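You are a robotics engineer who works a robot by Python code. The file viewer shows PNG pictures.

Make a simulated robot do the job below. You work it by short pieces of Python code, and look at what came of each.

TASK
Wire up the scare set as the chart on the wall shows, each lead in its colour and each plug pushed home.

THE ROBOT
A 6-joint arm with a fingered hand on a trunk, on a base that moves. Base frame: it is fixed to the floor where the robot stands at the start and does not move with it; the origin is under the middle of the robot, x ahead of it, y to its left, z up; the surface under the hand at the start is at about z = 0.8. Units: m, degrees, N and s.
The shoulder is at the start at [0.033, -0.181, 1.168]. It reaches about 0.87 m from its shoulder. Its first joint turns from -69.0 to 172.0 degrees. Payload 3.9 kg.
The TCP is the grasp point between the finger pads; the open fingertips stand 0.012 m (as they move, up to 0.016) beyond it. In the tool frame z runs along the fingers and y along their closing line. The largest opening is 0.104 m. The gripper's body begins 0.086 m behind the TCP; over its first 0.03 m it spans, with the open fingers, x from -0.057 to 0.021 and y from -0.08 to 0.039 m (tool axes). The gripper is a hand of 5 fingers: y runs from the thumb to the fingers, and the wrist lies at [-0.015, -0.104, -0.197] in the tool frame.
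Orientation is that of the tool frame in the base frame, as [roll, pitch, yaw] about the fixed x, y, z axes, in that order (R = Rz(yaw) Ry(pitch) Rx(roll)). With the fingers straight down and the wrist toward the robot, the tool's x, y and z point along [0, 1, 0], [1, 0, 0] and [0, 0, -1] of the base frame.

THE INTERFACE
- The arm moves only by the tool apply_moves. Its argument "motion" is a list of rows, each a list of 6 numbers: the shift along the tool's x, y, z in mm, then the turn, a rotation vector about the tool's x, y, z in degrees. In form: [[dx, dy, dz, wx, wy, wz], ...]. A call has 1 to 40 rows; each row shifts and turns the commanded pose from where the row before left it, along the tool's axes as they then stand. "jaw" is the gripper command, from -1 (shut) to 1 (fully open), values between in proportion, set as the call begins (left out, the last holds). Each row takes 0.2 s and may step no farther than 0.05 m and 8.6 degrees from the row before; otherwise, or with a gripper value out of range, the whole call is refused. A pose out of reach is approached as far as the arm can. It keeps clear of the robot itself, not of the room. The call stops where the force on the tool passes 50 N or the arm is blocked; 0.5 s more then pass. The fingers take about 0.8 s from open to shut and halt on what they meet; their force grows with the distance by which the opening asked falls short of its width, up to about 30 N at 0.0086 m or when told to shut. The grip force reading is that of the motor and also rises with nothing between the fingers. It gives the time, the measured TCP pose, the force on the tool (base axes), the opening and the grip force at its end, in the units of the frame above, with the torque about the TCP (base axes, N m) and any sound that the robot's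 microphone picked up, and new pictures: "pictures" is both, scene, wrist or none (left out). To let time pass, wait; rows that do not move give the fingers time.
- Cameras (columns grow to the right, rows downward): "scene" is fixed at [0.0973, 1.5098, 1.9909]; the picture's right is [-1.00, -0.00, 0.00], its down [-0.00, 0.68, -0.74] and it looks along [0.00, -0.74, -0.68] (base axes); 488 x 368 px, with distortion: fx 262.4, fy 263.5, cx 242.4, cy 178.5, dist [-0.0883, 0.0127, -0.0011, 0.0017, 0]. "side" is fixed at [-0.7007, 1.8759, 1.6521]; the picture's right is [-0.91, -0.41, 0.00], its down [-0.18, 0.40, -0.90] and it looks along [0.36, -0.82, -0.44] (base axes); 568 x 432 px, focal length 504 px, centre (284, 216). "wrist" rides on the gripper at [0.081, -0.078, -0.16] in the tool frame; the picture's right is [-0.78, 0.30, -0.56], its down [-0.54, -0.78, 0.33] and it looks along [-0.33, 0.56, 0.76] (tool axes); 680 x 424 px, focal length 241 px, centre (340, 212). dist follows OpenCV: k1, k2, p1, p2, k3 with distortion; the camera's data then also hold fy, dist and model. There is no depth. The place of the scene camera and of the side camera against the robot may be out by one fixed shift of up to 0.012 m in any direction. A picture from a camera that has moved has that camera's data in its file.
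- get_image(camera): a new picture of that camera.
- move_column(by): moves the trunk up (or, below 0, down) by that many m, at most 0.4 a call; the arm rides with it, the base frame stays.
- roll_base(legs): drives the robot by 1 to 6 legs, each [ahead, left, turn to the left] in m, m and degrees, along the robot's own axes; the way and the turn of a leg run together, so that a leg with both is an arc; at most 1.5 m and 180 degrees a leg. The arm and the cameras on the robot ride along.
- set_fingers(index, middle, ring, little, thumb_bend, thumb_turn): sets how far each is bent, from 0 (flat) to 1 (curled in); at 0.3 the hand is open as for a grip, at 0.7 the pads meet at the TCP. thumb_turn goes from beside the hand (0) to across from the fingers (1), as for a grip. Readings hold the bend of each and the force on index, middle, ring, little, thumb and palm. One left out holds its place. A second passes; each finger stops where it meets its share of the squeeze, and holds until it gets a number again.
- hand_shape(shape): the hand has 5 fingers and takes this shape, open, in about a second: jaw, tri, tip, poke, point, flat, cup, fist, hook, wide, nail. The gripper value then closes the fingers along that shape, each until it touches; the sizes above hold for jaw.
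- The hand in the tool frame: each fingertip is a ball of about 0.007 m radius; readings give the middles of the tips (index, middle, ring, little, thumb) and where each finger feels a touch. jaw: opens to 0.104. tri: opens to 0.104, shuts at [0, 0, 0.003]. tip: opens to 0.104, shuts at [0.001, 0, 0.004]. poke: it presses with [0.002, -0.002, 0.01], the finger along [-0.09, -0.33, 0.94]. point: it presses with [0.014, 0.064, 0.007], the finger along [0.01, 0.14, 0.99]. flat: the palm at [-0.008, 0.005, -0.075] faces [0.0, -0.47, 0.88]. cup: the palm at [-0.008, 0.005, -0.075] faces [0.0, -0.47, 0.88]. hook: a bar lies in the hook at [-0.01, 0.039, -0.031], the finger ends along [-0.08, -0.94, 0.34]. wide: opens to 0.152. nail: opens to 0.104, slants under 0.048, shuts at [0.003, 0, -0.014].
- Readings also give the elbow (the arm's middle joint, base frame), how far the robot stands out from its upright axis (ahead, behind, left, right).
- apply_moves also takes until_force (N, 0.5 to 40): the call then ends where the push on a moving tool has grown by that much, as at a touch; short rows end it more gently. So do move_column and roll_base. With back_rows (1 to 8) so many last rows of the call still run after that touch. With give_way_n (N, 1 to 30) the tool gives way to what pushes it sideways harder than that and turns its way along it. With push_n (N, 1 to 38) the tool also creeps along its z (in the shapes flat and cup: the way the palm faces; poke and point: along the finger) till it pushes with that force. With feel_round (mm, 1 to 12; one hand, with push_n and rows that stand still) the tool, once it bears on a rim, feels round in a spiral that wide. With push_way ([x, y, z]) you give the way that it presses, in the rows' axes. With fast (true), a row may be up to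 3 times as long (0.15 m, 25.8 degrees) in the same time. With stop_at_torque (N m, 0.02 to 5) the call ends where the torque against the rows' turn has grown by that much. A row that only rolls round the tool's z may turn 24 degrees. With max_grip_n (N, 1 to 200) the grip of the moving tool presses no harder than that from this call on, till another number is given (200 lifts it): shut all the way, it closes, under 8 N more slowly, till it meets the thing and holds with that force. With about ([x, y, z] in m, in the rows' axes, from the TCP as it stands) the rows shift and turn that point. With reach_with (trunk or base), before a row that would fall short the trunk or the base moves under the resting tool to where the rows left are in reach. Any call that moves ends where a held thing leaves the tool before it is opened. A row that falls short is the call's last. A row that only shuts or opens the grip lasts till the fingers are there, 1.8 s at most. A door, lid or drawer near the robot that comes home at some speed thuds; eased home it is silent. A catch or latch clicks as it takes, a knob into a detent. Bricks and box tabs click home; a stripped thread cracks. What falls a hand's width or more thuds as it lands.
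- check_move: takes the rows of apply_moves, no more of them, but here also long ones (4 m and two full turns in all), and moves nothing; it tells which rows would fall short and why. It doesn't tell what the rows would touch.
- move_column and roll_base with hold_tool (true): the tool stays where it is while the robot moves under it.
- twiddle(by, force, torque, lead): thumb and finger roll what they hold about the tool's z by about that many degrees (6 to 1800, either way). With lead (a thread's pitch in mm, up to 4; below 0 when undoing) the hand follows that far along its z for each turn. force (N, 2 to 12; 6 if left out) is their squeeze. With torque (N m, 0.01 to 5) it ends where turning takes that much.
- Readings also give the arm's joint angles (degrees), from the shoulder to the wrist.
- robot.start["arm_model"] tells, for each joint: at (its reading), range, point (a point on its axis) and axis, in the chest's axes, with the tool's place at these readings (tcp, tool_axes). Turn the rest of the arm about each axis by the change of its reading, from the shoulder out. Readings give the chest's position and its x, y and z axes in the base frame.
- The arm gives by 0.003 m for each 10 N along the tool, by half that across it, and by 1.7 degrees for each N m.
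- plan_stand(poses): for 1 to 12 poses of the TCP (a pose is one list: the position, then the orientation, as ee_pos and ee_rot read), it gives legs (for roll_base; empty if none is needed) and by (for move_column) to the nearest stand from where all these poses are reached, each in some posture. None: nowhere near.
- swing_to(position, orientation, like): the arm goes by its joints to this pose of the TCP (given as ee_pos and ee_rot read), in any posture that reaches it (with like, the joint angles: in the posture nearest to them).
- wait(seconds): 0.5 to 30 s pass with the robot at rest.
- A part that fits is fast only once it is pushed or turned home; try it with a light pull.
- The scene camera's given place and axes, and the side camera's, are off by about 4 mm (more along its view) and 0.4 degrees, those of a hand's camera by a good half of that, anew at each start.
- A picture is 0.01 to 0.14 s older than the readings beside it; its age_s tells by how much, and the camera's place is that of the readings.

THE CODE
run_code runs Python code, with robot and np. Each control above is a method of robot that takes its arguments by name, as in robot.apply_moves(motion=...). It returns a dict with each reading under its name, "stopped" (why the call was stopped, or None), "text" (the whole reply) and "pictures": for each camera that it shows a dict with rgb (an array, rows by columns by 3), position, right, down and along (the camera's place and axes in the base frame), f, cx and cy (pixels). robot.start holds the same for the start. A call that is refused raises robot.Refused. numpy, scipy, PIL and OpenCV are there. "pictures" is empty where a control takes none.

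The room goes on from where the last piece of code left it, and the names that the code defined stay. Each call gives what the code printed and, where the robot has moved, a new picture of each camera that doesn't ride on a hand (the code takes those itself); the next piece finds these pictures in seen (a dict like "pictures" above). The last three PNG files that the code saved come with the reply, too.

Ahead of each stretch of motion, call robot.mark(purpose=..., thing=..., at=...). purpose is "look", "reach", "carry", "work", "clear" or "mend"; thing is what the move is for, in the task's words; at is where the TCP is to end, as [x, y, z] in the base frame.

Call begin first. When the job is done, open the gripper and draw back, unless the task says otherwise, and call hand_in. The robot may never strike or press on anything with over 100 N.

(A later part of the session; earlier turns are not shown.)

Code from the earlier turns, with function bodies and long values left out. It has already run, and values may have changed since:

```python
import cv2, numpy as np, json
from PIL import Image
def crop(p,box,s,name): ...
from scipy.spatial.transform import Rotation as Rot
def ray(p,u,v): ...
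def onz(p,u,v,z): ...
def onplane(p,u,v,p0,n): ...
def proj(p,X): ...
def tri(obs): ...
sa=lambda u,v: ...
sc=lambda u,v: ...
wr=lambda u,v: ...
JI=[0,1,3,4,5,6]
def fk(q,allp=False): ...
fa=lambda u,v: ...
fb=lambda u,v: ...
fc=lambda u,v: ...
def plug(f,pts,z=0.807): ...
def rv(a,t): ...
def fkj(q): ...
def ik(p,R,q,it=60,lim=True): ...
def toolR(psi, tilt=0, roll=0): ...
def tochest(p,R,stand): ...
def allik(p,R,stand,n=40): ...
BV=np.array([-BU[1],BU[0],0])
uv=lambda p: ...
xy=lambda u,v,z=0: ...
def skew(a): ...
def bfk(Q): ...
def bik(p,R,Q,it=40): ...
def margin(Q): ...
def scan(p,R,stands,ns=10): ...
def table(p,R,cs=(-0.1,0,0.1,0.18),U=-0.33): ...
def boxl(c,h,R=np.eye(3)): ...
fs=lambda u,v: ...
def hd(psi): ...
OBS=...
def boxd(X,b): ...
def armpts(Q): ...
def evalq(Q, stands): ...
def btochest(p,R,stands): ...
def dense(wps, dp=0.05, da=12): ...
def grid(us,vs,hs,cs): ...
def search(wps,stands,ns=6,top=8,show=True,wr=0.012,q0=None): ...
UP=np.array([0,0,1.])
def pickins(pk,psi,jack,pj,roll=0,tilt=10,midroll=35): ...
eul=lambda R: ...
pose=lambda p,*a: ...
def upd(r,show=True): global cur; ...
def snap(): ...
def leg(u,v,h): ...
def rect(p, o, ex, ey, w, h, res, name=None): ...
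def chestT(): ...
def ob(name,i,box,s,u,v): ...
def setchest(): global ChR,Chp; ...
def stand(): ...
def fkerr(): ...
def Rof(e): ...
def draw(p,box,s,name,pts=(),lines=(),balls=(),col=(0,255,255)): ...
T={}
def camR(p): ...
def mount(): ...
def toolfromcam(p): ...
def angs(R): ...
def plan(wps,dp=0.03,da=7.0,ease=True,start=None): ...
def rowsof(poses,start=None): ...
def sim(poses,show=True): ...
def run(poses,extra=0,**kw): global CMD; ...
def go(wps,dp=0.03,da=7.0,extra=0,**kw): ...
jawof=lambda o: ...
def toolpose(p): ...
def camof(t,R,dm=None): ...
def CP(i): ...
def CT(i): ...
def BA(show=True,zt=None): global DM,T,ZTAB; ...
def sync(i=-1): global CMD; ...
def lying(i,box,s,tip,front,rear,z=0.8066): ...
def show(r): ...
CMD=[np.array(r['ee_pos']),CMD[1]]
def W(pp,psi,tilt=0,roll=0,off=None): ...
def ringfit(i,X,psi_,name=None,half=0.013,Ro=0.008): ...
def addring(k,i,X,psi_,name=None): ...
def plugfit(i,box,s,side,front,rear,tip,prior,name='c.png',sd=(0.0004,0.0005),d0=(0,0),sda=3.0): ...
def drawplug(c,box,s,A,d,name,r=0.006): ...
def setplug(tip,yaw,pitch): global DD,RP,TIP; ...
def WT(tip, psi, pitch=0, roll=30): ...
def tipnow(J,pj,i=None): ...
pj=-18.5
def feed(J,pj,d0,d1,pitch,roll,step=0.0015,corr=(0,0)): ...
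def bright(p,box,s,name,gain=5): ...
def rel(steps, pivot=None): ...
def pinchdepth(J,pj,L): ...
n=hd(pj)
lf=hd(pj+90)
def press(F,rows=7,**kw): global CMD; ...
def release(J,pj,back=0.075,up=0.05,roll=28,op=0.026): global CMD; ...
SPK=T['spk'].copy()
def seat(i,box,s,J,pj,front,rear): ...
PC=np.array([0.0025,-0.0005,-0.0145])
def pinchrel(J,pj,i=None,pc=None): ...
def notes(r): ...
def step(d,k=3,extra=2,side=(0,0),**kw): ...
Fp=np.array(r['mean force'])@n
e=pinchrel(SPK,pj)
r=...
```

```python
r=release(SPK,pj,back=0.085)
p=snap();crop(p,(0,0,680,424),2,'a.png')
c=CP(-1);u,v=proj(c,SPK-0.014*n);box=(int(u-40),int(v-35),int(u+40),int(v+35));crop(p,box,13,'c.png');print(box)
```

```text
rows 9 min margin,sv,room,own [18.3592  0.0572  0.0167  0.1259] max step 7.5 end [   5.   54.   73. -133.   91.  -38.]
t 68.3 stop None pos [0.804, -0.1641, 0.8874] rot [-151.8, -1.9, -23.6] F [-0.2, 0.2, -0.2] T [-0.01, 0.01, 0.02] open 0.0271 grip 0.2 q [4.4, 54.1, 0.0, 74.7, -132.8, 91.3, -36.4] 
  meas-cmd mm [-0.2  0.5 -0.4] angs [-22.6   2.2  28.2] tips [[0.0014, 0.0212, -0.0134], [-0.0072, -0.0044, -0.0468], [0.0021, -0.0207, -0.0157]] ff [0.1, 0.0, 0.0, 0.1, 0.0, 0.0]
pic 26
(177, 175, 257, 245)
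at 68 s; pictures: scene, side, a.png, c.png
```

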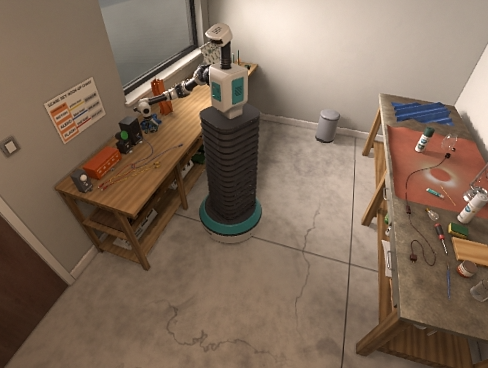

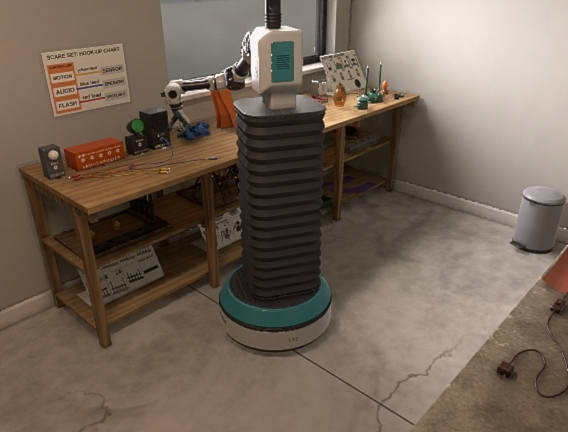

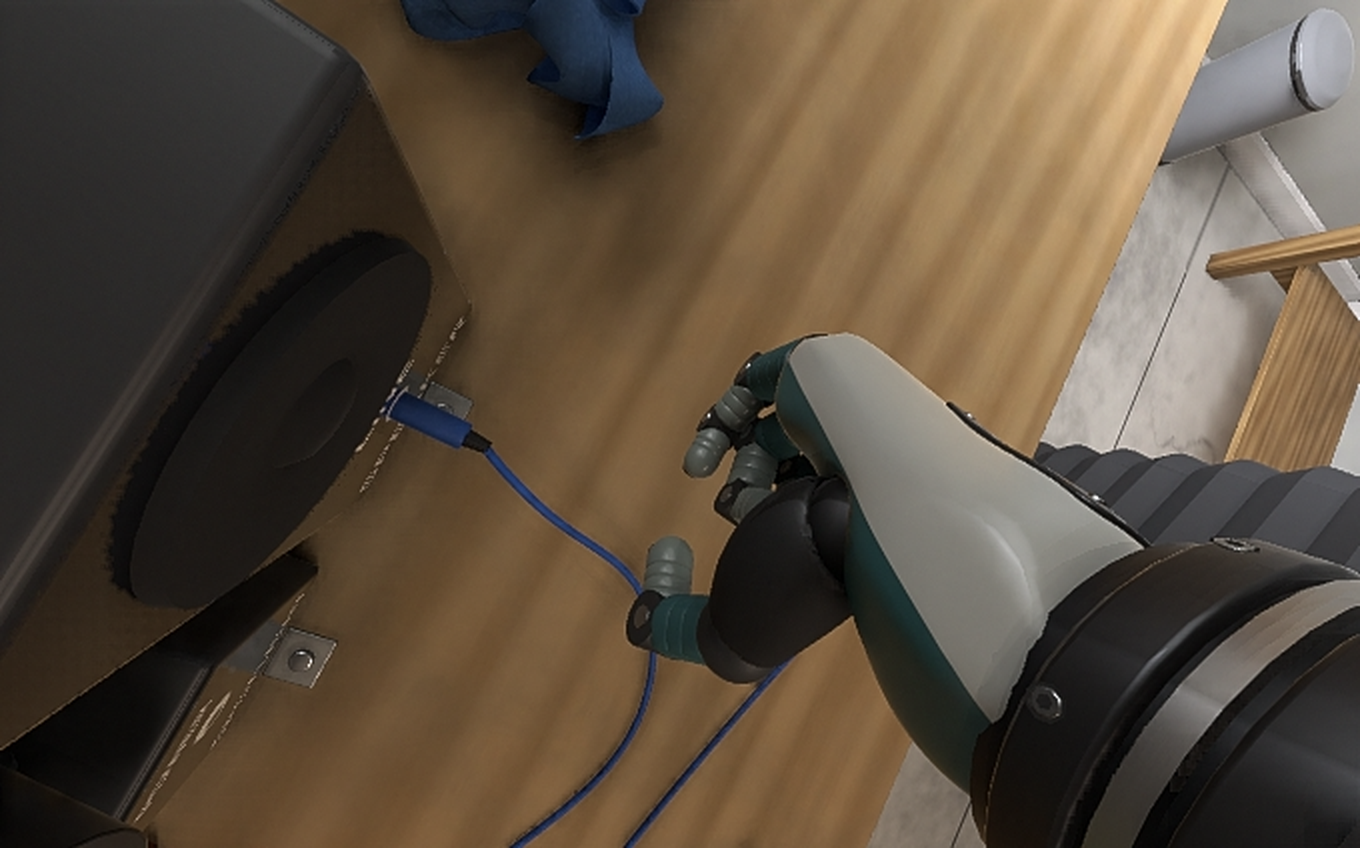

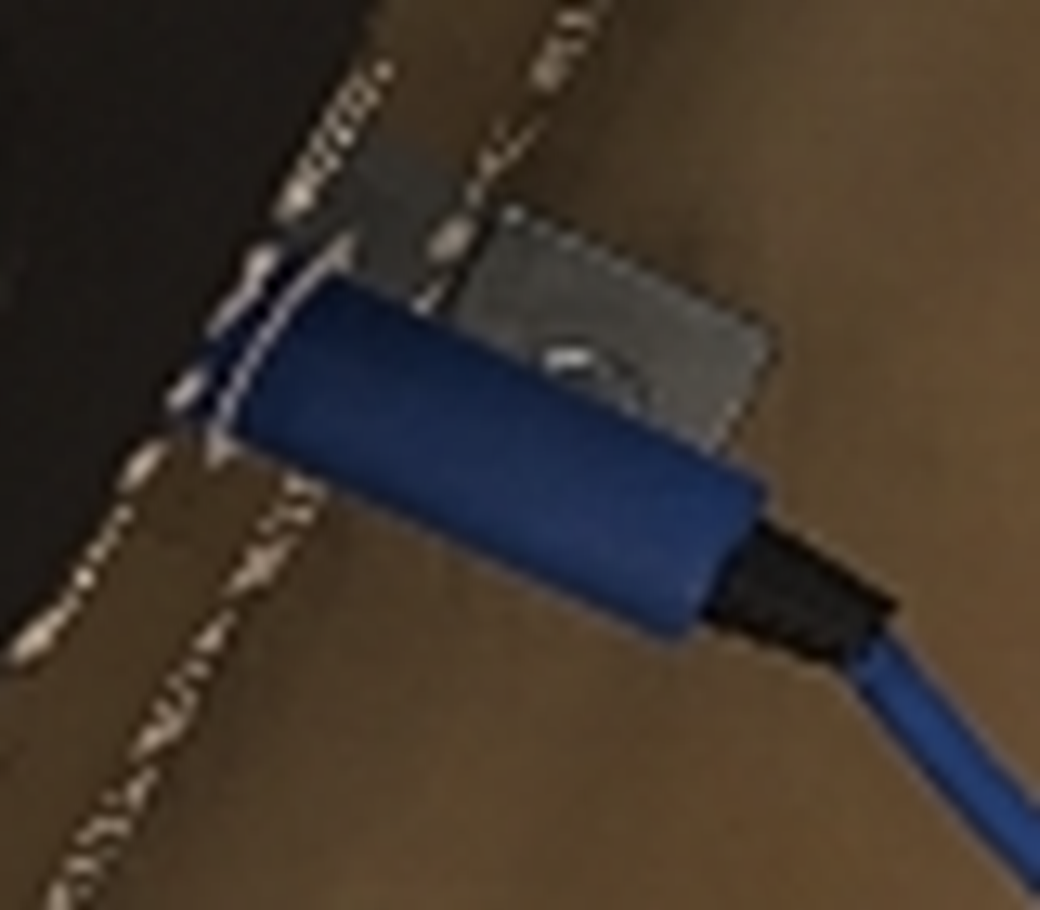

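```python
c=CT(18)
for nme,q,x in[('DIP',(585,285),0.005),('PIP',(748,105),0.006),('thumbIP',(425,835),0.002),('midDIP',(745,505),-0.009)]:
    X=onplane(c,280+q[0]/8,190+q[1]/8,[x,0,0],np.array([1.,0,0]));d=X-np.array([0.004,-0.003,-0.0145])
    print(nme,X,[(rl,(d[1]*np.cos(np.radians(rl))-d[2]*np.sin(np.radians(rl))).round(4),(-d[2]*np.cos(np.radians(rl))-d[1]*np.sin(np.radians(rl))).round(4)) for rl in(0,15,22,30)])
JZ=0.8503
CJ0=[onplane(CP(1),u/2,v/2,SPK,hd(-18.5)) for u,v in[(690,311),(696,347),(712,463)]];print([(uv(x),x[2]) for x in CJ0],uv(SPK))
a=rect(CP(1),xy(uv(SPK)[0]+0.001,0.62,0.895),-BV,-UP,0.27,0.06,0.00022);b=rect(CP(2),xy(uv(SPK)[0]+0.001,0.62,0.895),-BV,-UP,0.27,0.06,0.00022)
Image.fromarray(np.vstack([a,b])).save('a.png')
import glob;print(glob.glob('/usr/share/fonts/**/*Bold*.ttf',recursive=True)[:10])
```

```text
DIP [ 0.005   0.0208 -0.0199] [(0, np.float64(0.0238), np.float64(0.0054)), (15, np.float64(0.0244), np.float64(-0.0009)), (22, np.float64(0.0241), np.float64(-0.0039)), (30, np.float64(0.0233), np.float64(-0.0072))]
PIP [ 0.006   0.0331 -0.0405] [(0, np.float64(0.0361), np.float64(0.026)), (15, np.float64(0.0416), np.float64(0.0158)), (22, np.float64(0.0433), np.float64(0.0106)), (30, np.float64(0.0443), np.float64(0.0044))]
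thumbIP [ 0.002  -0.0322 -0.0176] [(0, np.float64(-0.0292), np.float64(0.0031)), (15, np.float64(-0.0274), np.float64(0.0106)), (22, np.float64(-0.0259), np.float64(0.0139)), (30, np.float64(-0.0237), np.float64(0.0173))]
midDIP [-0.009   0.001  -0.0342] [(0, np.float64(0.004), np.float64(0.0197)), (15, np.float64(0.009), np.float64(0.018)), (22, np.float64(0.0111), np.float64(0.0168)), (30, np.float64(0.0133), np.float64(0.015))]
[(array([0.4071, 0.5747]), np.float64(0.8542334043145026)), (array([0.4071, 0.5283]), np.float64(0.855132531755628)), (array([0.4071, 0.3964]), np.float64(0.8524967061985943))] [0.4071 0.1415]
[]
at 68 s; pictures: a.png
```

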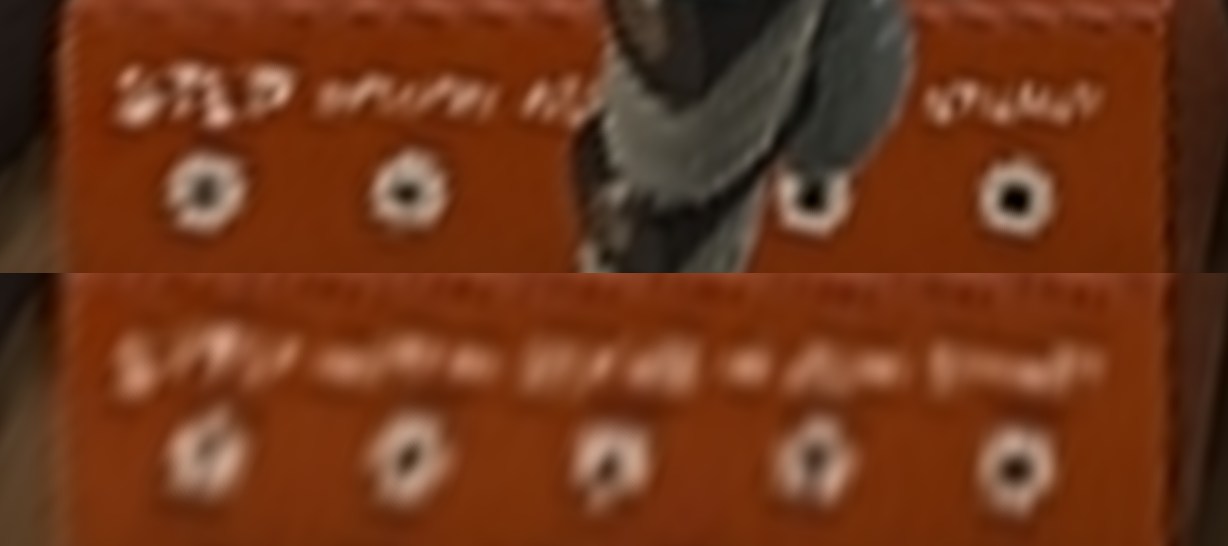

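```python
UJ=0.409
JK={'MOTION':xy(UJ,0.532,JZ),'AUDIO':xy(UJ,0.487,JZ),'FLASH':xy(UJ,0.442,JZ),'SENS':xy(UJ,0.70,JZ),'SPOT':xy(UJ,0.275,JZ)}
fr=lambda u,v:onz(CP(1),255+u/8,110+v/8,0.806)
R1r,R1f=fr(345,150),fr(352,82);R2r,R2f=fr(464,208),fr(470,140)
for a,b in((R1r,R1f),(R2r,R2f)):d=b-a;print(a,uv(a),np.degrees(np.arctan2(d[1],d[0])),np.linalg.norm(d))
PK={'b1':(T['b1r'],-138),'y1':(T['y1tip']-0.042*hd(-149.5),-149.5),'y2':(T['y2tip']-0.042*hd(-149.5),-149.5),'r1':(R1r,54),'r2':(R2r,54)}
def pickw(k):
    pk,psi=PK[k];pk=pk-0.005*hd(psi);return [W(pk+0.07*UP,psi,0,0,PC),W(pk,psi,0,0,PC),W(pk+0.04*UP,psi,0,0,PC)]
def insw(j,roll,midroll=None):
    J=JK[j];return [W(J-0.16*n+0.03*UP,pj,0,roll if midroll is None else midroll,PC),W(J-0.11*n,pj,0,roll,PC),W(J-0.027*n,pj,0,roll,PC)]
def full(k,j,roll,midroll=30):
    a=pickw(k);b=insw(j,roll,max(roll,midroll*0.8) if midroll>0 else roll);m=(0.7*a[-1][0]+0.3*b[0][0]+0.02*UP,0.75*a[-1][1]+0.25*pj,0,midroll)
    return a+[m]+b
OBS[2]=((0.409,0.53),(0.355,0.61),(0.7,0.892))
G=grid([-0.32],np.arange(-0.1,1.1,0.03),np.arange(-10,91,5),[0])
def best(w,label,G=G,top=3,**kw):
    r=search(w,G,ns=8,show=False,wr=0.005,**kw);print(label,len(r))
    for s5 in(-1,1):
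        for s6 in(1,-1):
            for s,a,q0,q1,m in [x for x in r if x[2][5]*s6>0 and x[2][4]*s5>0][:top]:
                if s>0.25:print('   j5%+d j6%+d %.2f'%(s5,s6,s),'v %.2f h %d'%(uv([*a[:2],0])[1],a[2]),q0[JI].round().astype(int),q1[JI].round().astype(int),m.round(3))
    return r
for roll in(12,30):best(insw('MOTION',roll),'MOTION only roll %d'%roll,top=2)
best(full('y1','MOTION',30),'y1 MOTION 30');best(full('y1','MOTION',15),'y1 MOTION 15')
best(pickw('r2'),'r2 pick',top=2);best(full('r2','FLASH',30,10),'r2 FLASH 30');best(full('r2','FLASH',10,5),'r2 FLASH 10');best(full('r1','SPOT',30,10),'r1 SPOT 30');
```

```text
[0.9889 0.3229 0.806 ] [0.3195 0.6532] 62.155458483887244 0.025921045464807113
[1.0225 0.3029 0.806 ] [0.3577 0.6449] 61.25382879884318 0.02660173860636946
MOTION only roll 12 67
   j5-1 j6+1 1.10 v 0.59 h 45 [ -25   70   84 -121   85  -29] [  11   55   42 -146   85  -62] [18.395  0.055  0.077  0.145]
   j5-1 j6+1 1.04 v 0.50 h 55 [ -25   70   82 -116   85  -22] [   8   58   40 -140   85  -55] [24.202  0.052  0.077  0.149]
   j5+1 j6-1 0.94 v 0.68 h 35 [-24  57 102  43 -95 155] [ 17  41  50  19 -88 121] [16.923  0.047  0.077  0.118]
   j5+1 j6-1 0.89 v 0.71 h 30 [-17  51  99  35 -99 146] [ 24  38  43  12 -85 115] [15.85   0.045  0.074  0.11 ]
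MOTION only roll 30 95
   j5-1 j6+1 1.17 v 0.56 h 40 [ -22   68   84 -114   72  -36] [  15   53   41 -133   76  -69] [30.614  0.058  0.082  0.141]
   j5-1 j6+1 1.14 v 0.47 h 50 [ -24   69   84 -111   71  -27] [  10   56   41 -128   76  -61] [36.124  0.057  0.082  0.146]
   j5+1 j6-1 1.12 v 0.59 h 35 [-19  55 104  49 -86 155] [ 18  41  56  33 -85 122] [16.745  0.056  0.082  0.117]
   j5+1 j6-1 1.11 v 0.56 h 35 [-11  46 102  42 -93 152] [ 22  37  53  29 -86 122] [19.997  0.056  0.082  0.109]
y1 MOTION 30 10
   j5-1 j6+1 0.53 v 0.62 h 25 [-48  73  73 -53  66  37] [  36   41   28 -154   76  -81] [10.105  0.027  0.082  0.118]
   j5-1 j6+1 0.49 v 0.53 h 30 [-45  71  81 -58  60  50] [  38   38   29 -157   78  -74] [7.376 0.032 0.082 0.112]
   j5-1 j6+1 0.46 v 0.47 h 35 [-45  70  85 -58  56  57] [  39   38   27 -157   77  -70] [6.906 0.034 0.082 0.112]
y1 MOTION 15 0
r2 pick 262
   j5-1 j6+1 1.01 v 0.32 h 85 [ -25   72   56 -132   62  -76] [ -17   66   51 -140   62  -79] [15.225  0.053  0.088  0.15 ]
   j5-1 j6+1 0.99 v 0.92 h 20 [  -6   61   63 -141   43 -133] [  -3   57   58 -144   40 -137] [18.18   0.05   0.088  0.137]
   j5-1 j6-1 2.05 v 0.65 h 35 [  2  33  81  -2 -71  74] [  3  30  75  -5 -66  74] [43.563  0.102  0.088  0.085]
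   j5-1 j6-1 2.02 v 0.74 h 25 [  5  32  79  -1 -66  64] [  6  29  73  -4 -61  64] [48.869  0.101  0.088  0.082]
   j5+1 j6-1 2.07 v 0.71 h 30 [  1  35  82   0 -68  70] [  2  32  75  -3 -63  70] [46.967  0.104  0.088  0.087]
   j5+1 j6-1 2.05 v 0.77 h 25 [  1  36  81   3 -64  65] [  2  33  74   0 -59  65] [50.839  0.103  0.088  0.09 ]
r2 FLASH 30 26
   j5-1 j6-1 1.02 v 0.56 h 30 [ 22  15  64 -19 -70  66] [ 21  40  51  31 -83 115] [16.581  0.051  0.079  0.047]
   j5-1 j6-1 0.96 v 0.50 h 35 [ 25  15  59 -21 -71  71] [ 18  41  56  33 -85 122] [14.443  0.056  0.079  0.047]
   j5-1 j6-1 0.96 v 0.53 h 30 [ 26  12  59 -23 -69  67] [ 24  37  50  27 -84 116] [14.375  0.052  0.079  0.04 ]
r2 FLASH 10 36
   j5-1 j6-1 0.85 v 0.59 h 35 [ 12  25  74 -10 -73  71] [ 18  40  48  16 -89 120] [12.825  0.049  0.075  0.068]
   j5-1 j6-1 0.85 v 0.65 h 30 [ 10  26  77  -8 -70  67] [ 22  40  42  12 -84 114] [16.89   0.042  0.075  0.071]
   j5-1 j6-1 0.82 v 0.62 h 30 [ 14  22  73 -12 -71  66] [ 25  37  41   9 -86 115] [12.368  0.043  0.075  0.063]
   j5+1 j6-1 0.30 v 0.71 h 30 [  1  35  82   0 -68  70] [ 18  45  40  18 -80 111] [14.341  0.015  0.075  0.087]
r1 SPOT 30 4
   j5-1 j6-1 0.36 v 0.44 h 30 [ 35   2  47 -34 -68  74] [ 16  45  51  37 -81 113] [14.822  0.025  0.002  0.014]
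   j5-1 j6-1 0.33 v 0.50 h 25 [ 30   1  56 -33 -69  68] [ 26  43  39  32 -78 102] [17.232  0.031  0.002  0.013]
at 68 s; pictures: none, as the robot has not moved
```

```python
Pb,psi=PK['b1']
pk=Pb-0.0055*hd(psi)
robot.mark(purpose='reach',thing='blue lead, other plug',at=W(pk,psi,0,0,PC)[0].tolist())
c0=CMD[0]+CMD[1]@PC
wp=[W(0.45*c0+0.55*pk+0.035*UP,-88,0,26,PC),W(pk+0.055*UP,psi+5,0,3,PC),W(pk+0.032*UP,psi,0,0,PC)]
r=go(wp,dp=0.03,da=7.5,extra=1,jaw=jawof(0.022))
p=snap();crop(p,(260,180,400,320),8,'a.png');print(toolpose(p)[0]-CMD[0])
```

```text
rows 18 min margin,sv,room,own [21.3938  0.0819  0.1122  0.13  ] max step 8.7 end [-20.  47.  82. -92.  74.  70.]
t 73.2 stop None pos [0.5861, -0.1214, 0.8242] rot [-179.7, 0.2, -138.4] F [0.0, 0.3, 0.3] T [-0.03, 0.0, -0.01] open 0.0217 grip 0.1 q [-20.0, 47.3, 0.0, 83.4, -92.4, 73.4, 71.0] 
  meas-cmd mm [0.3 2.3 0.6] angs [-138.4   -0.2    0.3] tips [[0.0023, 0.018, -0.0139], [-0.0072, -0.0044, -0.0468], [0.0023, -0.0184, -0.0151]] ff [0.0, 0.0, 0.1, 0.1, 0.0, 0.1]
pic 27
[-0.0005  0.002   0.0015]
at 73 s; pictures: scene, side, a.png
```

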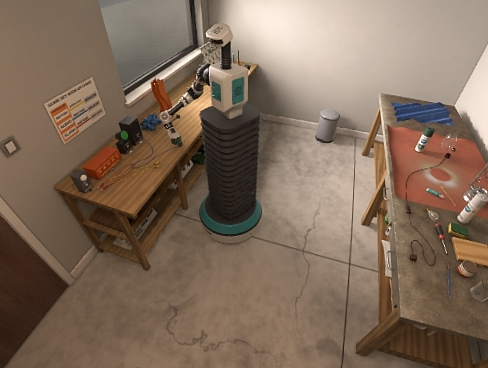

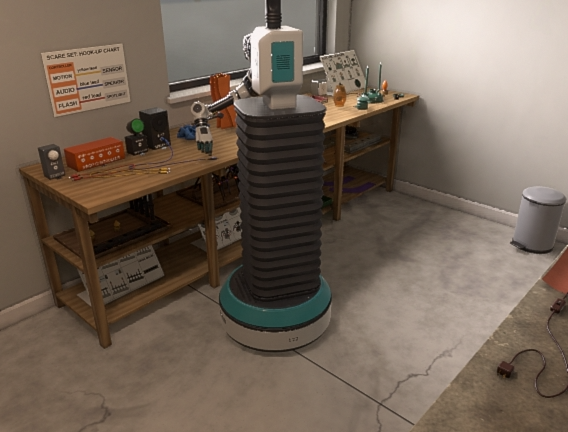

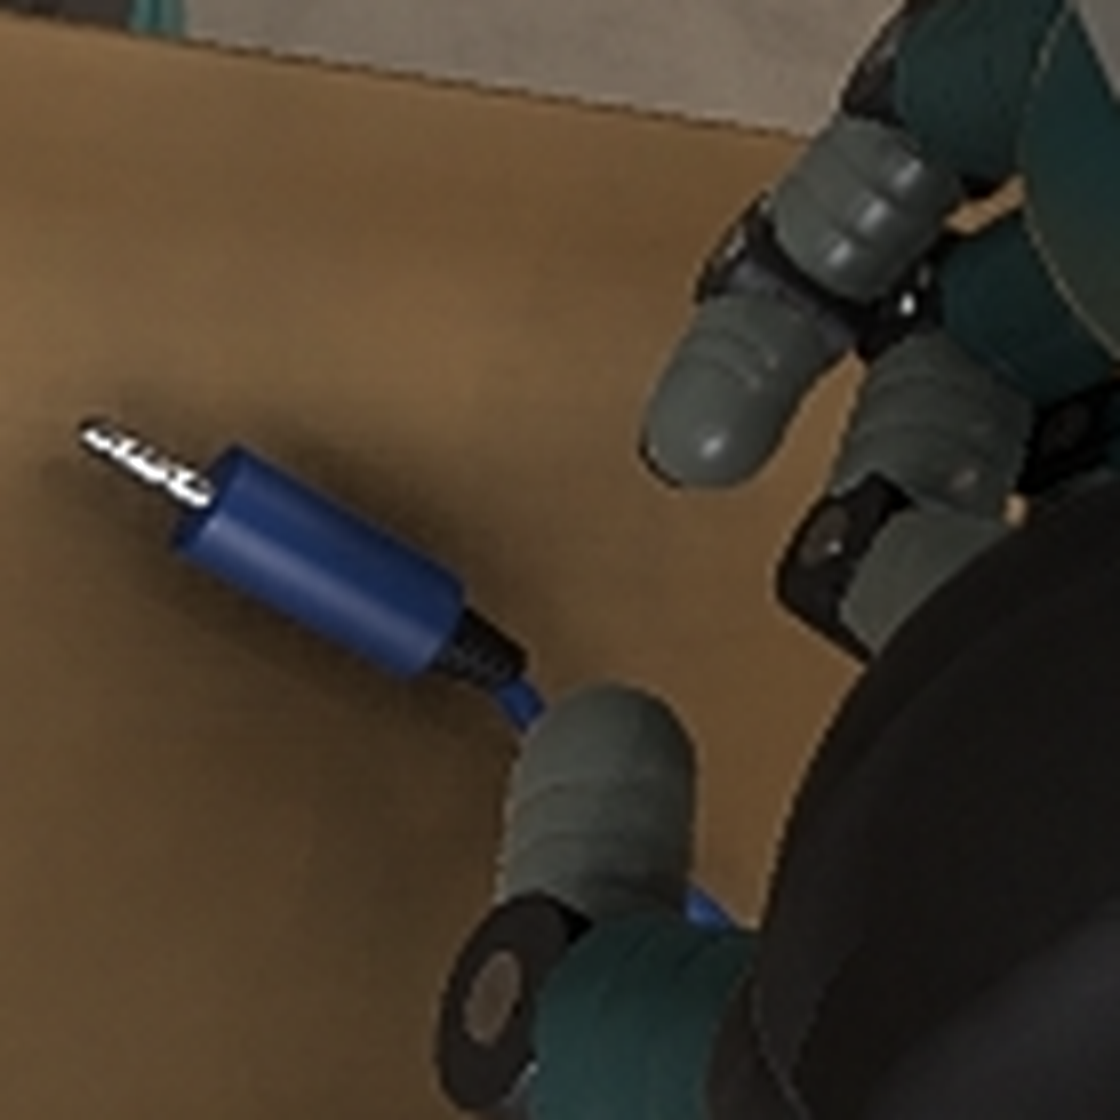

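```python
PB=np.array([0.0033,-0.001,-0.0145])
def descend(rear,psi,back=0.0047,i=-1):
    global CMD
    sync(i);g=W(rear-back*hd(psi),psi,0,-1,PB)[0];g[2]=0.7945
    r=go([(g+0.016*UP,psi,0,-1),(g,psi,0,-1)],dp=0.008)
    r=upd(robot.apply_moves(motion=[[0]*6]*4,push_n=3));show(r)
    CMD=[np.r_[g[:2],r['ee_pos'][2]],CMD[1]]
    p=snap();crop(p,(280,190,400,310),8,'a.png');return r
rear,psi=lying(27,(260,180),8,(80,427),(209,499),(437,632),z=0.806)
r=descend(rear,psi)
```

```text
rear [ 0.5801 -0.1289  0.806 ] heading -138.2 pin,body 0.0145 0.028
rows 5 min margin,sv,room,own [39.8296  0.0901  0.1055  0.1211] max step 2.1 end [-17.  43.  76. -95.  75.  65.]
t 74.5 stop None pos [0.5853, -0.1207, 0.7922] rot [179.1, -0.1, -138.4] F [-0.9, -1.7, 3.3] T [-0.05, 0.04, 0.01] open 0.0217 grip 0.1 q [-16.9, 42.5, 0.0, 76.2, -95.0, 75.0, 65.7] 
  meas-cmd mm [ 0.   1.9 -2.3] angs [-138.4    0.1   -0.9] tips [[0.0034, 0.0187, -0.0137], [-0.0072, -0.0044, -0.0468], [0.0023, -0.0184, -0.0151]] ff [1.6, 0.0, 0.0, 0.0, 1.5, 0.0]
t 75.4 stop None pos [0.5855, -0.1209, 0.7921] rot [179.2, 0.0, -138.4] F [-0.6, -0.6, 3.3] T [-0.03, 0.01, 0.03] open 0.0222 grip 0.0 q [-16.8, 42.5, 0.0, 76.2, -95.1, 74.9, 65.7] 
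{'finger forces': [1.6, 0.0, 0.0, 0.0, 1.8, 0.1], 'touch': [[0.0061, 0.0138, -0.0073], None, None, None, [0.0021, -0.02, -0.0072]], 'mean force': [-0.31, 0.24, 3.17], 'bend': [0.72, 0.93, 0.95, 0.96, 0.5, 1.0]} [[0.0021, 0.0188, -0.0137], [0.0023, -0.0184, -0.0151]]
pic 28
at 75 s; pictures: scene, side, a.png
```

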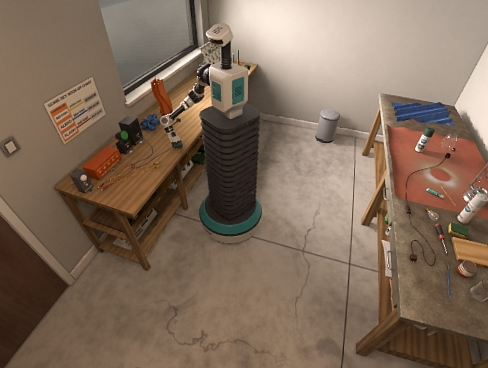

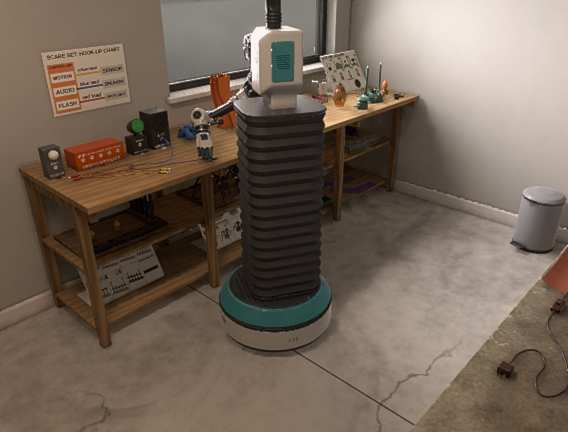

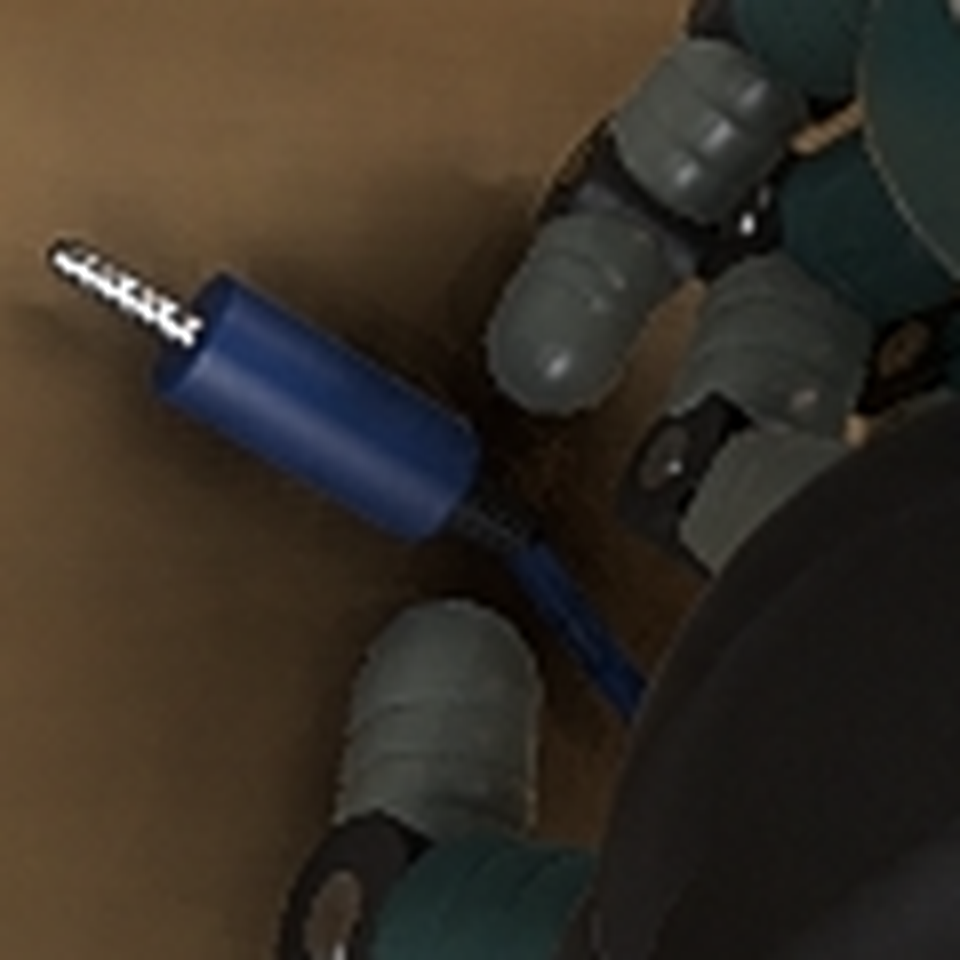

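```python
def intool(i,box,s,pts,z=-0.0131):
    X=[onz(CT(i),box[0]+u/s,box[1]+v/s,z) for u,v in pts];d=X[0]-X[2];d/=np.linalg.norm(d)
    rr=(X[0]-0.042*d+X[1]-0.028*d+X[2])/3;print('rear in tool',(rr*1e3).round(1),'yaw',np.degrees(np.arctan2(d[1],d[0])).round(1),[np.linalg.norm(X[k]-X[k+1]).round(4) for k in(0,1)]);return rr,d
rr,d=intool(28,(280,190),8,[(48,251),(194,333),(438,484)])
```

```text
rear in tool [  8.9  -1.8 -13.1] yaw -0.7 [np.float64(0.0146), np.float64(0.027)]
at 75 s; pictures: none, as the robot has not moved
```

```python
r=upd(robot.apply_moves(motion=[[0.7,-0.5,0,0,0,0]]+[[0]*6]*5,push_n=3,jaw=-1,max_grip_n=5));show(r)
p=snap();crop(p,(280,190,400,310),8,'a.png')
CMD=[toolpose(p)[0]-0.001*UP,CMD[1]]
if min(r['finger forces'][0],r['finger forces'][4])>2.5:
    robot.mark(purpose='carry',thing='blue lead plug to the AUDIO jack',at=W(JK['AUDIO']-0.033*n,pj,0,30,PB)[0].tolist())
    p0=CMD[0].copy();r=run([(p0+k*0.008*UP,CMD[1]) for k in range(1,4)]);show(r)
    p=snap();crop(p,(280,190,400,310),8,'b.png')
```

```text
t 77.1 stop None pos [0.5866, -0.1224, 0.7917] rot [179.2, -0.1, -138.4] F [0.7, 0.2, 1.2] T [0.01, 0.02, -0.02] open 0.0037 grip 4.7 q [-16.9, 42.6, 0.0, 76.0, -95.0, 74.9, 65.5] 
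{'finger forces': [4.4, 0.0, 0.0, 0.0, 3.5, 0.1], 'touch': [[0.0043, 0.003, -0.0122], None, None, None, [0.0048, -0.0058, -0.0142]], 'mean force': [-0.14, 0.55, 2.92], 'bend': [0.76, 0.96, 0.98, 0.99, 0.5, 1.0]} [[0.0044, 0.0062, -0.0141], [0.0026, -0.0116, -0.0147]]
pic 29
t 78.3 stop None pos [0.5852, -0.1243, 0.8162] rot [179.2, 0.0, -138.4] F [0.1, 0.3, 0.1] T [0.01, 0.01, 0.02] open 0.0019 grip 2.8 q [-19.2, 46.0, 0.0, 81.0, -92.3, 74.1, 69.0] 
  meas-cmd mm [-0.5 -2.3  0.1] angs [-138.4   -0.    -0.8] tips [[0.0037, 0.0072, -0.0138], [-0.0074, -0.004, -0.054], [0.0026, -0.0114, -0.0153]] ff [2.7, 0.1, 0.0, 0.0, 2.4, 0.1]
{'finger forces': [2.7, 0.1, 0.0, 0.0, 2.4, 0.1], 'touch': [[0.0045, 0.001, -0.0128], None, None, None, [0.0037, -0.0059, -0.0132]], 'mean force': None, 'bend': [0.75, 0.97, 0.99, 1.0, 0.5, 1.0]} [[0.0037, 0.0072, -0.0138], [0.0026, -0.0114, -0.0153]]
pic 30
at 78 s; pictures: scene, side, a.png, b.png
```

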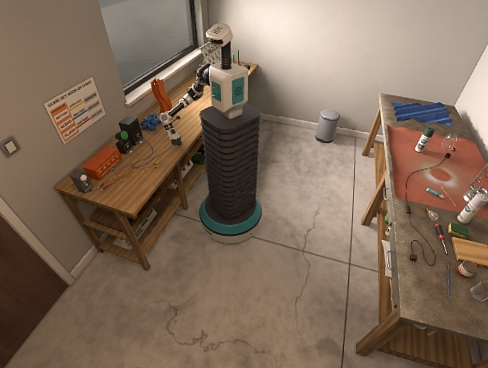

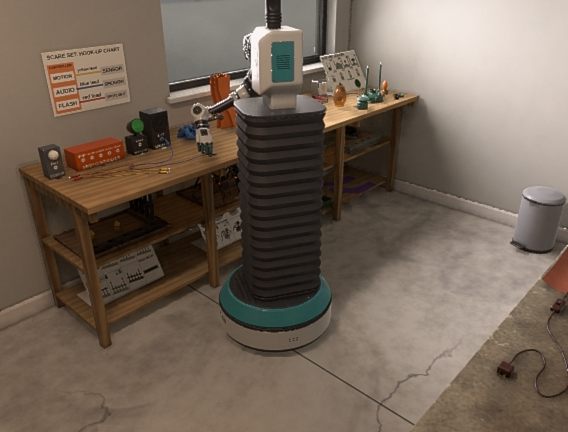

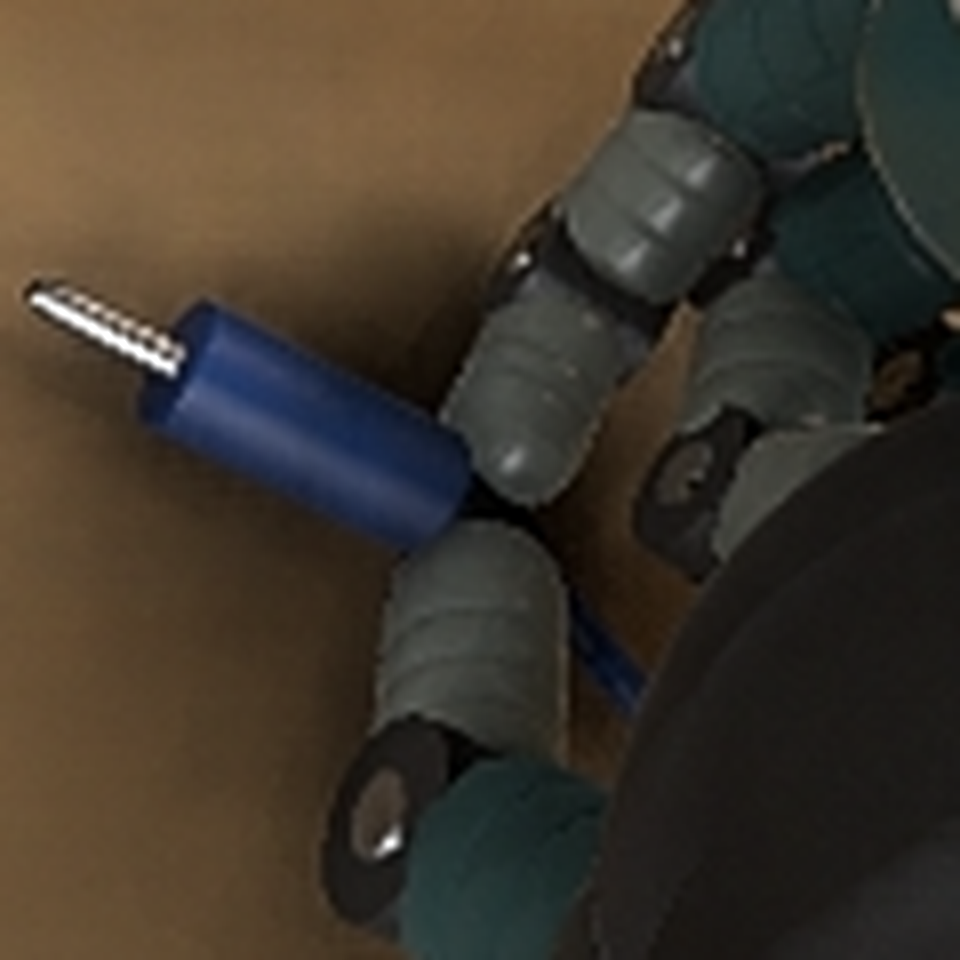

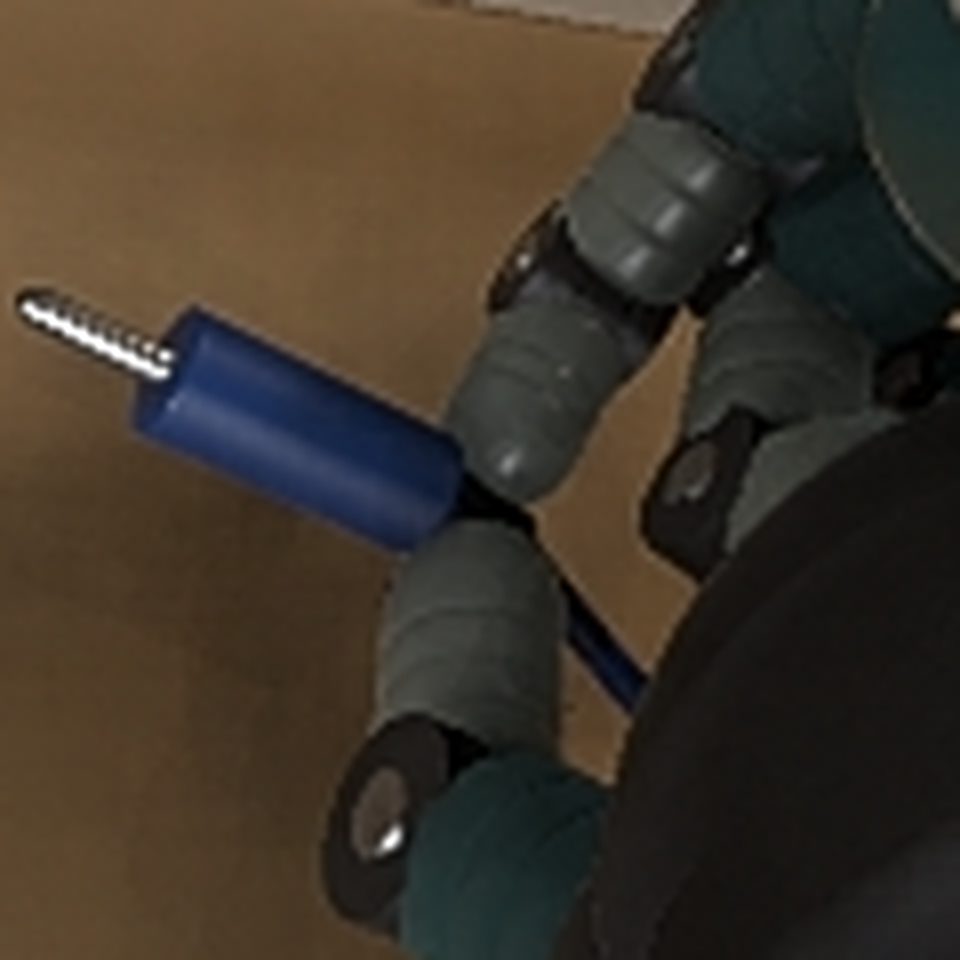

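```python
p0=CMD[0].copy();r=run([(p0+k*0.003*UP,CMD[1]) for k in range(1,5)],jaw=-1,max_grip_n=8);show(r)
p=snap();crop(p,(280,190,400,310),8,'b.png')
```

```text
t 79.4 stop None pos [0.5859, -0.1241, 0.8275] rot [179.2, -0.1, -138.4] F [0.7, 0.0, -0.1] T [-0.02, -0.01, 0.01] open 0.0019 grip 3.4 q [-20.2, 47.9, 0.0, 83.1, -90.7, 73.7, 70.5] 
  meas-cmd mm [ 0.2 -2.1 -0.6] angs [-138.4    0.1   -0.8] tips [[0.0037, 0.0072, -0.0138], [-0.0074, -0.004, -0.054], [0.0026, -0.0114, -0.0153]] ff [2.8, 0.1, 0.0, 0.1, 2.5, 0.0]
{'finger forces': [2.8, 0.1, 0.0, 0.1, 2.5, 0.0], 'touch': [[0.004, 0.0012, -0.0128], None, None, None, [0.0039, -0.0047, -0.0128]], 'mean force': None, 'bend': [0.75, 0.97, 0.99, 1.0, 0.5, 1.0]} [[0.0037, 0.0072, -0.0138], [0.0026, -0.0114, -0.0153]]
pic 31
at 79 s; pictures: scene, side, b.png
```

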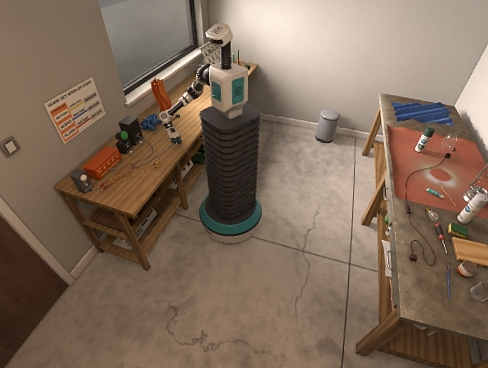

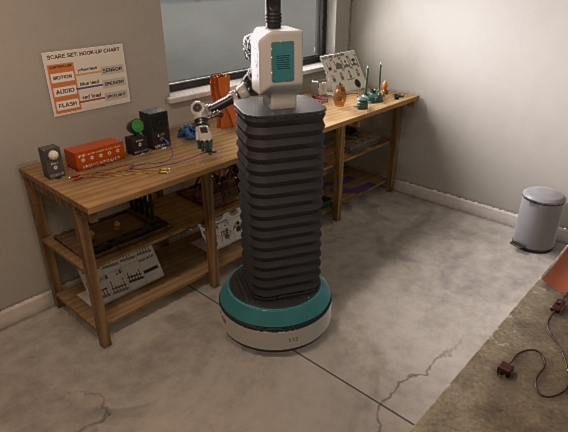

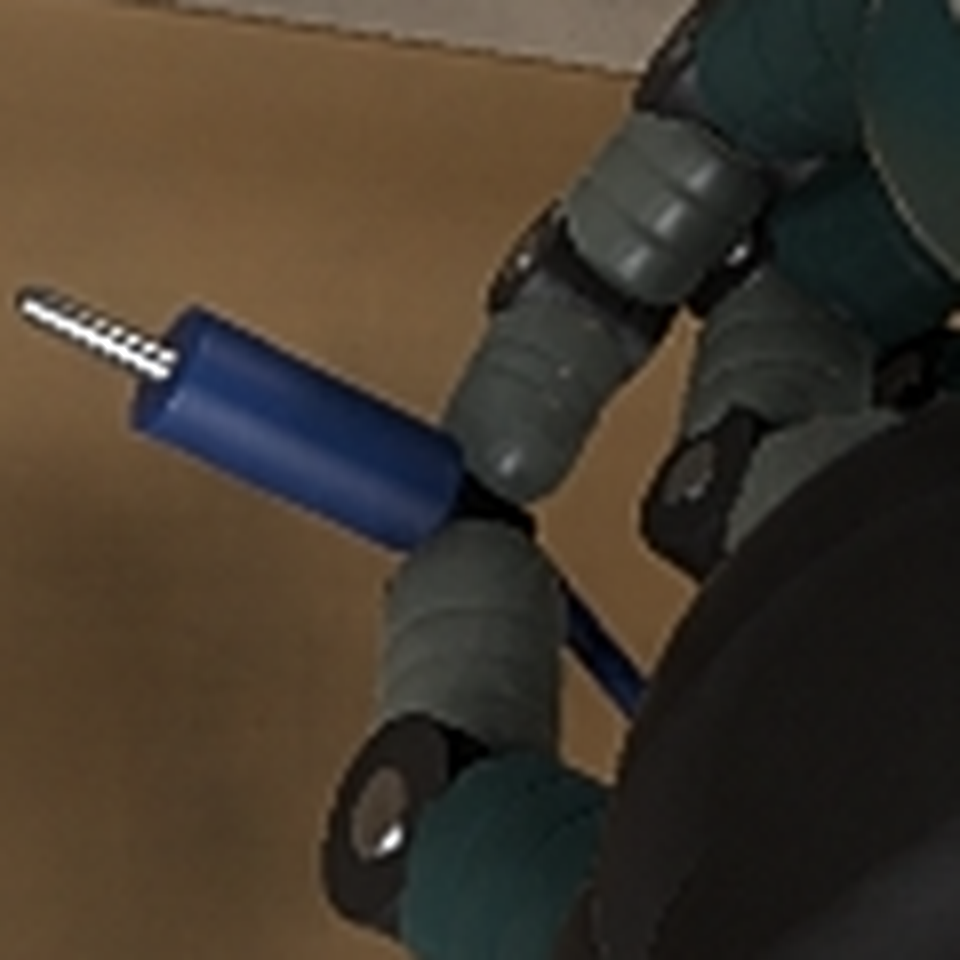

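```python
sync(31)
def mapback(w,sA,sB):
    # pose w (pos,psi,tilt,roll) held at stand sB, expressed for stand sA
    a=sA[2]-sB[2];R=Rot.from_euler('z',a,degrees=True).as_matrix()
    return (R@(np.array(w[0])-[sB[0],sB[1],0])+[sA[0],sA[1],0],w[1]+a,w[2],w[3])
for k in('r1','r2'):PK[k]=(PK[k][0],61.7)
GB=grid([-0.32],np.arange(0.46,0.72,0.02),np.arange(20,46,2.5),[0])
ra=search(insw('AUDIO',30),GB,ns=10,show=False,wr=0.005);rb=search(full('r2','FLASH',25,10),GB,ns=10,show=False,wr=0.005);rc=search(pickw('r1'),GB,ns=10,show=False,wr=0.005)
def tab(r,s6):
    D={}
    for s,a,q0,q1,m in r:
        if q0[5]*s6>0:D.setdefault((round(uv([*a[:2],0])[1],2),a[2]),s)
    return D
Da,Db,Dc=tab(ra,1),tab(rb,-1),tab(rc,-1)
print(sorted([(round(min(Da[k],Db[k],Dc[k]),2),k,round(Da[k],2),round(Db[k],2)) for k in Da if k in Db and k in Dc])[::-1][:8])
for dist,up,tl,rl,ps in[(0.15,0.04,10,30,-22),(0.14,0.04,8,25,-18),(0.16,0.04,14,25,-18),(0.15,0.04,12,20,-14)]:
    w=W(JK['AUDIO']-dist*n+up*UP,ps,tl,rl,PB);c=camof(w[0],toolR(*w[1:]))
    print(dist,up,tl,rl,ps,[proj(c,xy(UJ,v,0.872)).round().tolist() for v in(0.578,0.532,0.487,0.442,0.397)],'graze',np.degrees(np.arctan2(-(c['position']-JK['AUDIO'])@n,c['position'][2]-JZ)).round())
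```

```text
[(np.float64(1.01), (np.float64(0.56), np.float64(30.0)), np.float64(1.01), np.float64(1.01)), (np.float64(1.01), (np.float64(0.54), np.float64(32.5)), np.float64(1.07), np.float64(1.01)), (np.float64(1.0), (np.float64(0.58), np.float64(30.0)), np.float64(1.01), np.float64(1.0)), (np.float64(1.0), (np.float64(0.52), np.float64(35.0)), np.float64(1.11), np.float64(1.0)), (np.float64(0.98), (np.float64(0.56), np.float64(32.5)), np.float64(1.08), np.float64(0.98)), (np.float64(0.93), (np.float64(0.58), np.float64(27.5)), np.float64(0.93), np.float64(0.94)), (np.float64(0.92), (np.float64(0.6), np.float64(27.5)), np.float64(0.93), np.float64(0.92)), (np.float64(0.92), (np.float64(0.54), np.float64(35.0)), np.float64(1.12), np.float64(0.92))]
0.15 0.04 10 30 -22 [[79.0, 288.0], [111.0, 225.0], [142.0, 165.0], [172.0, 106.0], [201.0, 50.0]] graze 25.0
0.14 0.04 8 25 -18 [[75.0, 279.0], [121.0, 214.0], [161.0, 156.0], [199.0, 103.0], [233.0, 55.0]] graze 22.0
0.16 0.04 14 25 -18 [[63.0, 275.0], [104.0, 212.0], [140.0, 156.0], [174.0, 105.0], [205.0, 57.0]] graze 29.0
0.15 0.04 12 20 -14 [[61.0, 262.0], [115.0, 201.0], [160.0, 148.0], [199.0, 103.0], [234.0, 62.0]] graze 26.0
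at 79 s; pictures: none, as the robot has not moved
```

```python
def drive(v,h,u=-0.32):
    global CMD
    s0=stand();r=upd(robot.roll_base(legs=[leg(u,v,h)]));notes(r);s1=stand()
    R=Rot.from_euler('z',s1[2]-s0[2],degrees=True).as_matrix();CMD=[R@(CMD[0]-[s0[0],s0[1],0])+[s1[0],s1[1],0],R@CMD[1]]
    print('  stand',uv([*s1[:2],0]),s1[2],'meas-cmd',((np.array(r['ee_pos'])-CMD[0])*1e3).round(1),'ff',r['finger forces']);return r
sB=np.array([*xy(-0.32,0.54)[:2],32.5,0])
wl=mapback(W(JK['AUDIO']-0.16*n+0.04*UP,-20,12,27,PB),stand(),sB);print(uv(wl[0]),wl)
pp0=CMD[0]+CMD[1]@PB
wp=[W(0.72*pp0+0.28*(wl[0]+0.014*UP)+0.03*UP,-98,3,28,PB),wl]
r=go(wp,dp=0.025,da=7);show(r)
p=snap();crop(p,(260,190,380,310),8,'b.png')
if r['stopped'] is None and r['finger forces'][0]>1.5:
    r=drive(0.54,32.5)
    p=snap();crop(p,(0,0,680,424),2,'a.png');crop(p,(260,190,380,310),8,'c.png')
```

```text
[0.2495 0.1106] (array([ 0.7503, -0.1695,  0.8766]), np.float64(-10.5), 12, 27)
rows 21 min margin,sv,room,own [20.5456  0.0778  0.1462  0.1324] max step 7.2 end [ -12.   59.   92. -135.   82.  -27.]
t 84.7 stop None pos [0.7494, -0.1694, 0.8772] rot [-152.2, -10.6, -15.8] F [-0.1, -0.8, -0.1] T [0.05, 0.02, 0.0] open 0.0019 grip 3.2 q [-12.2, 59.3, 0.0, 92.9, -135.2, 82.4, -26.6] 
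  meas-cmd mm [-0.9  0.1  0.6] angs [-10.3  11.9  27.3] tips [[0.0037, 0.0072, -0.0138], [-0.0074, -0.004, -0.054], [0.0026, -0.011, -0.0146]] ff [2.7, 0.0, 0.1, 0.0, 2.2, 0.1]
{'finger forces': [2.7, 0.0, 0.1, 0.0, 2.2, 0.1], 'touch': [[0.0041, 0.0019, -0.0127], None, None, None, [0.0047, -0.0048, -0.0129]], 'mean force': None, 'bend': [0.75, 0.97, 0.99, 1.0, 0.5, 1.0]} [[0.0037, 0.0072, -0.0138], [0.0026, -0.011, -0.0146]]
pic 32
t 88.0 stop None pos [0.8754, 0.1973, 0.8762] rot [-152.3, -10.6, -25.3] F [-0.4, -0.2, 0.1] T [0.03, -0.01, -0.03] open 0.0019 grip 3.7 q [-12.3, 59.4, 0.0, 92.8, -135.2, 82.3, -26.7] 
  stand [-0.3158  0.5444] 32.4 meas-cmd [-0.7  2.1 -0.4] ff [2.6, 0.1, 0.1, 0.0, 2.4, 0.0]
pic 33
at 88 s; pictures: scene, side, b.png, a.png, c.png
```

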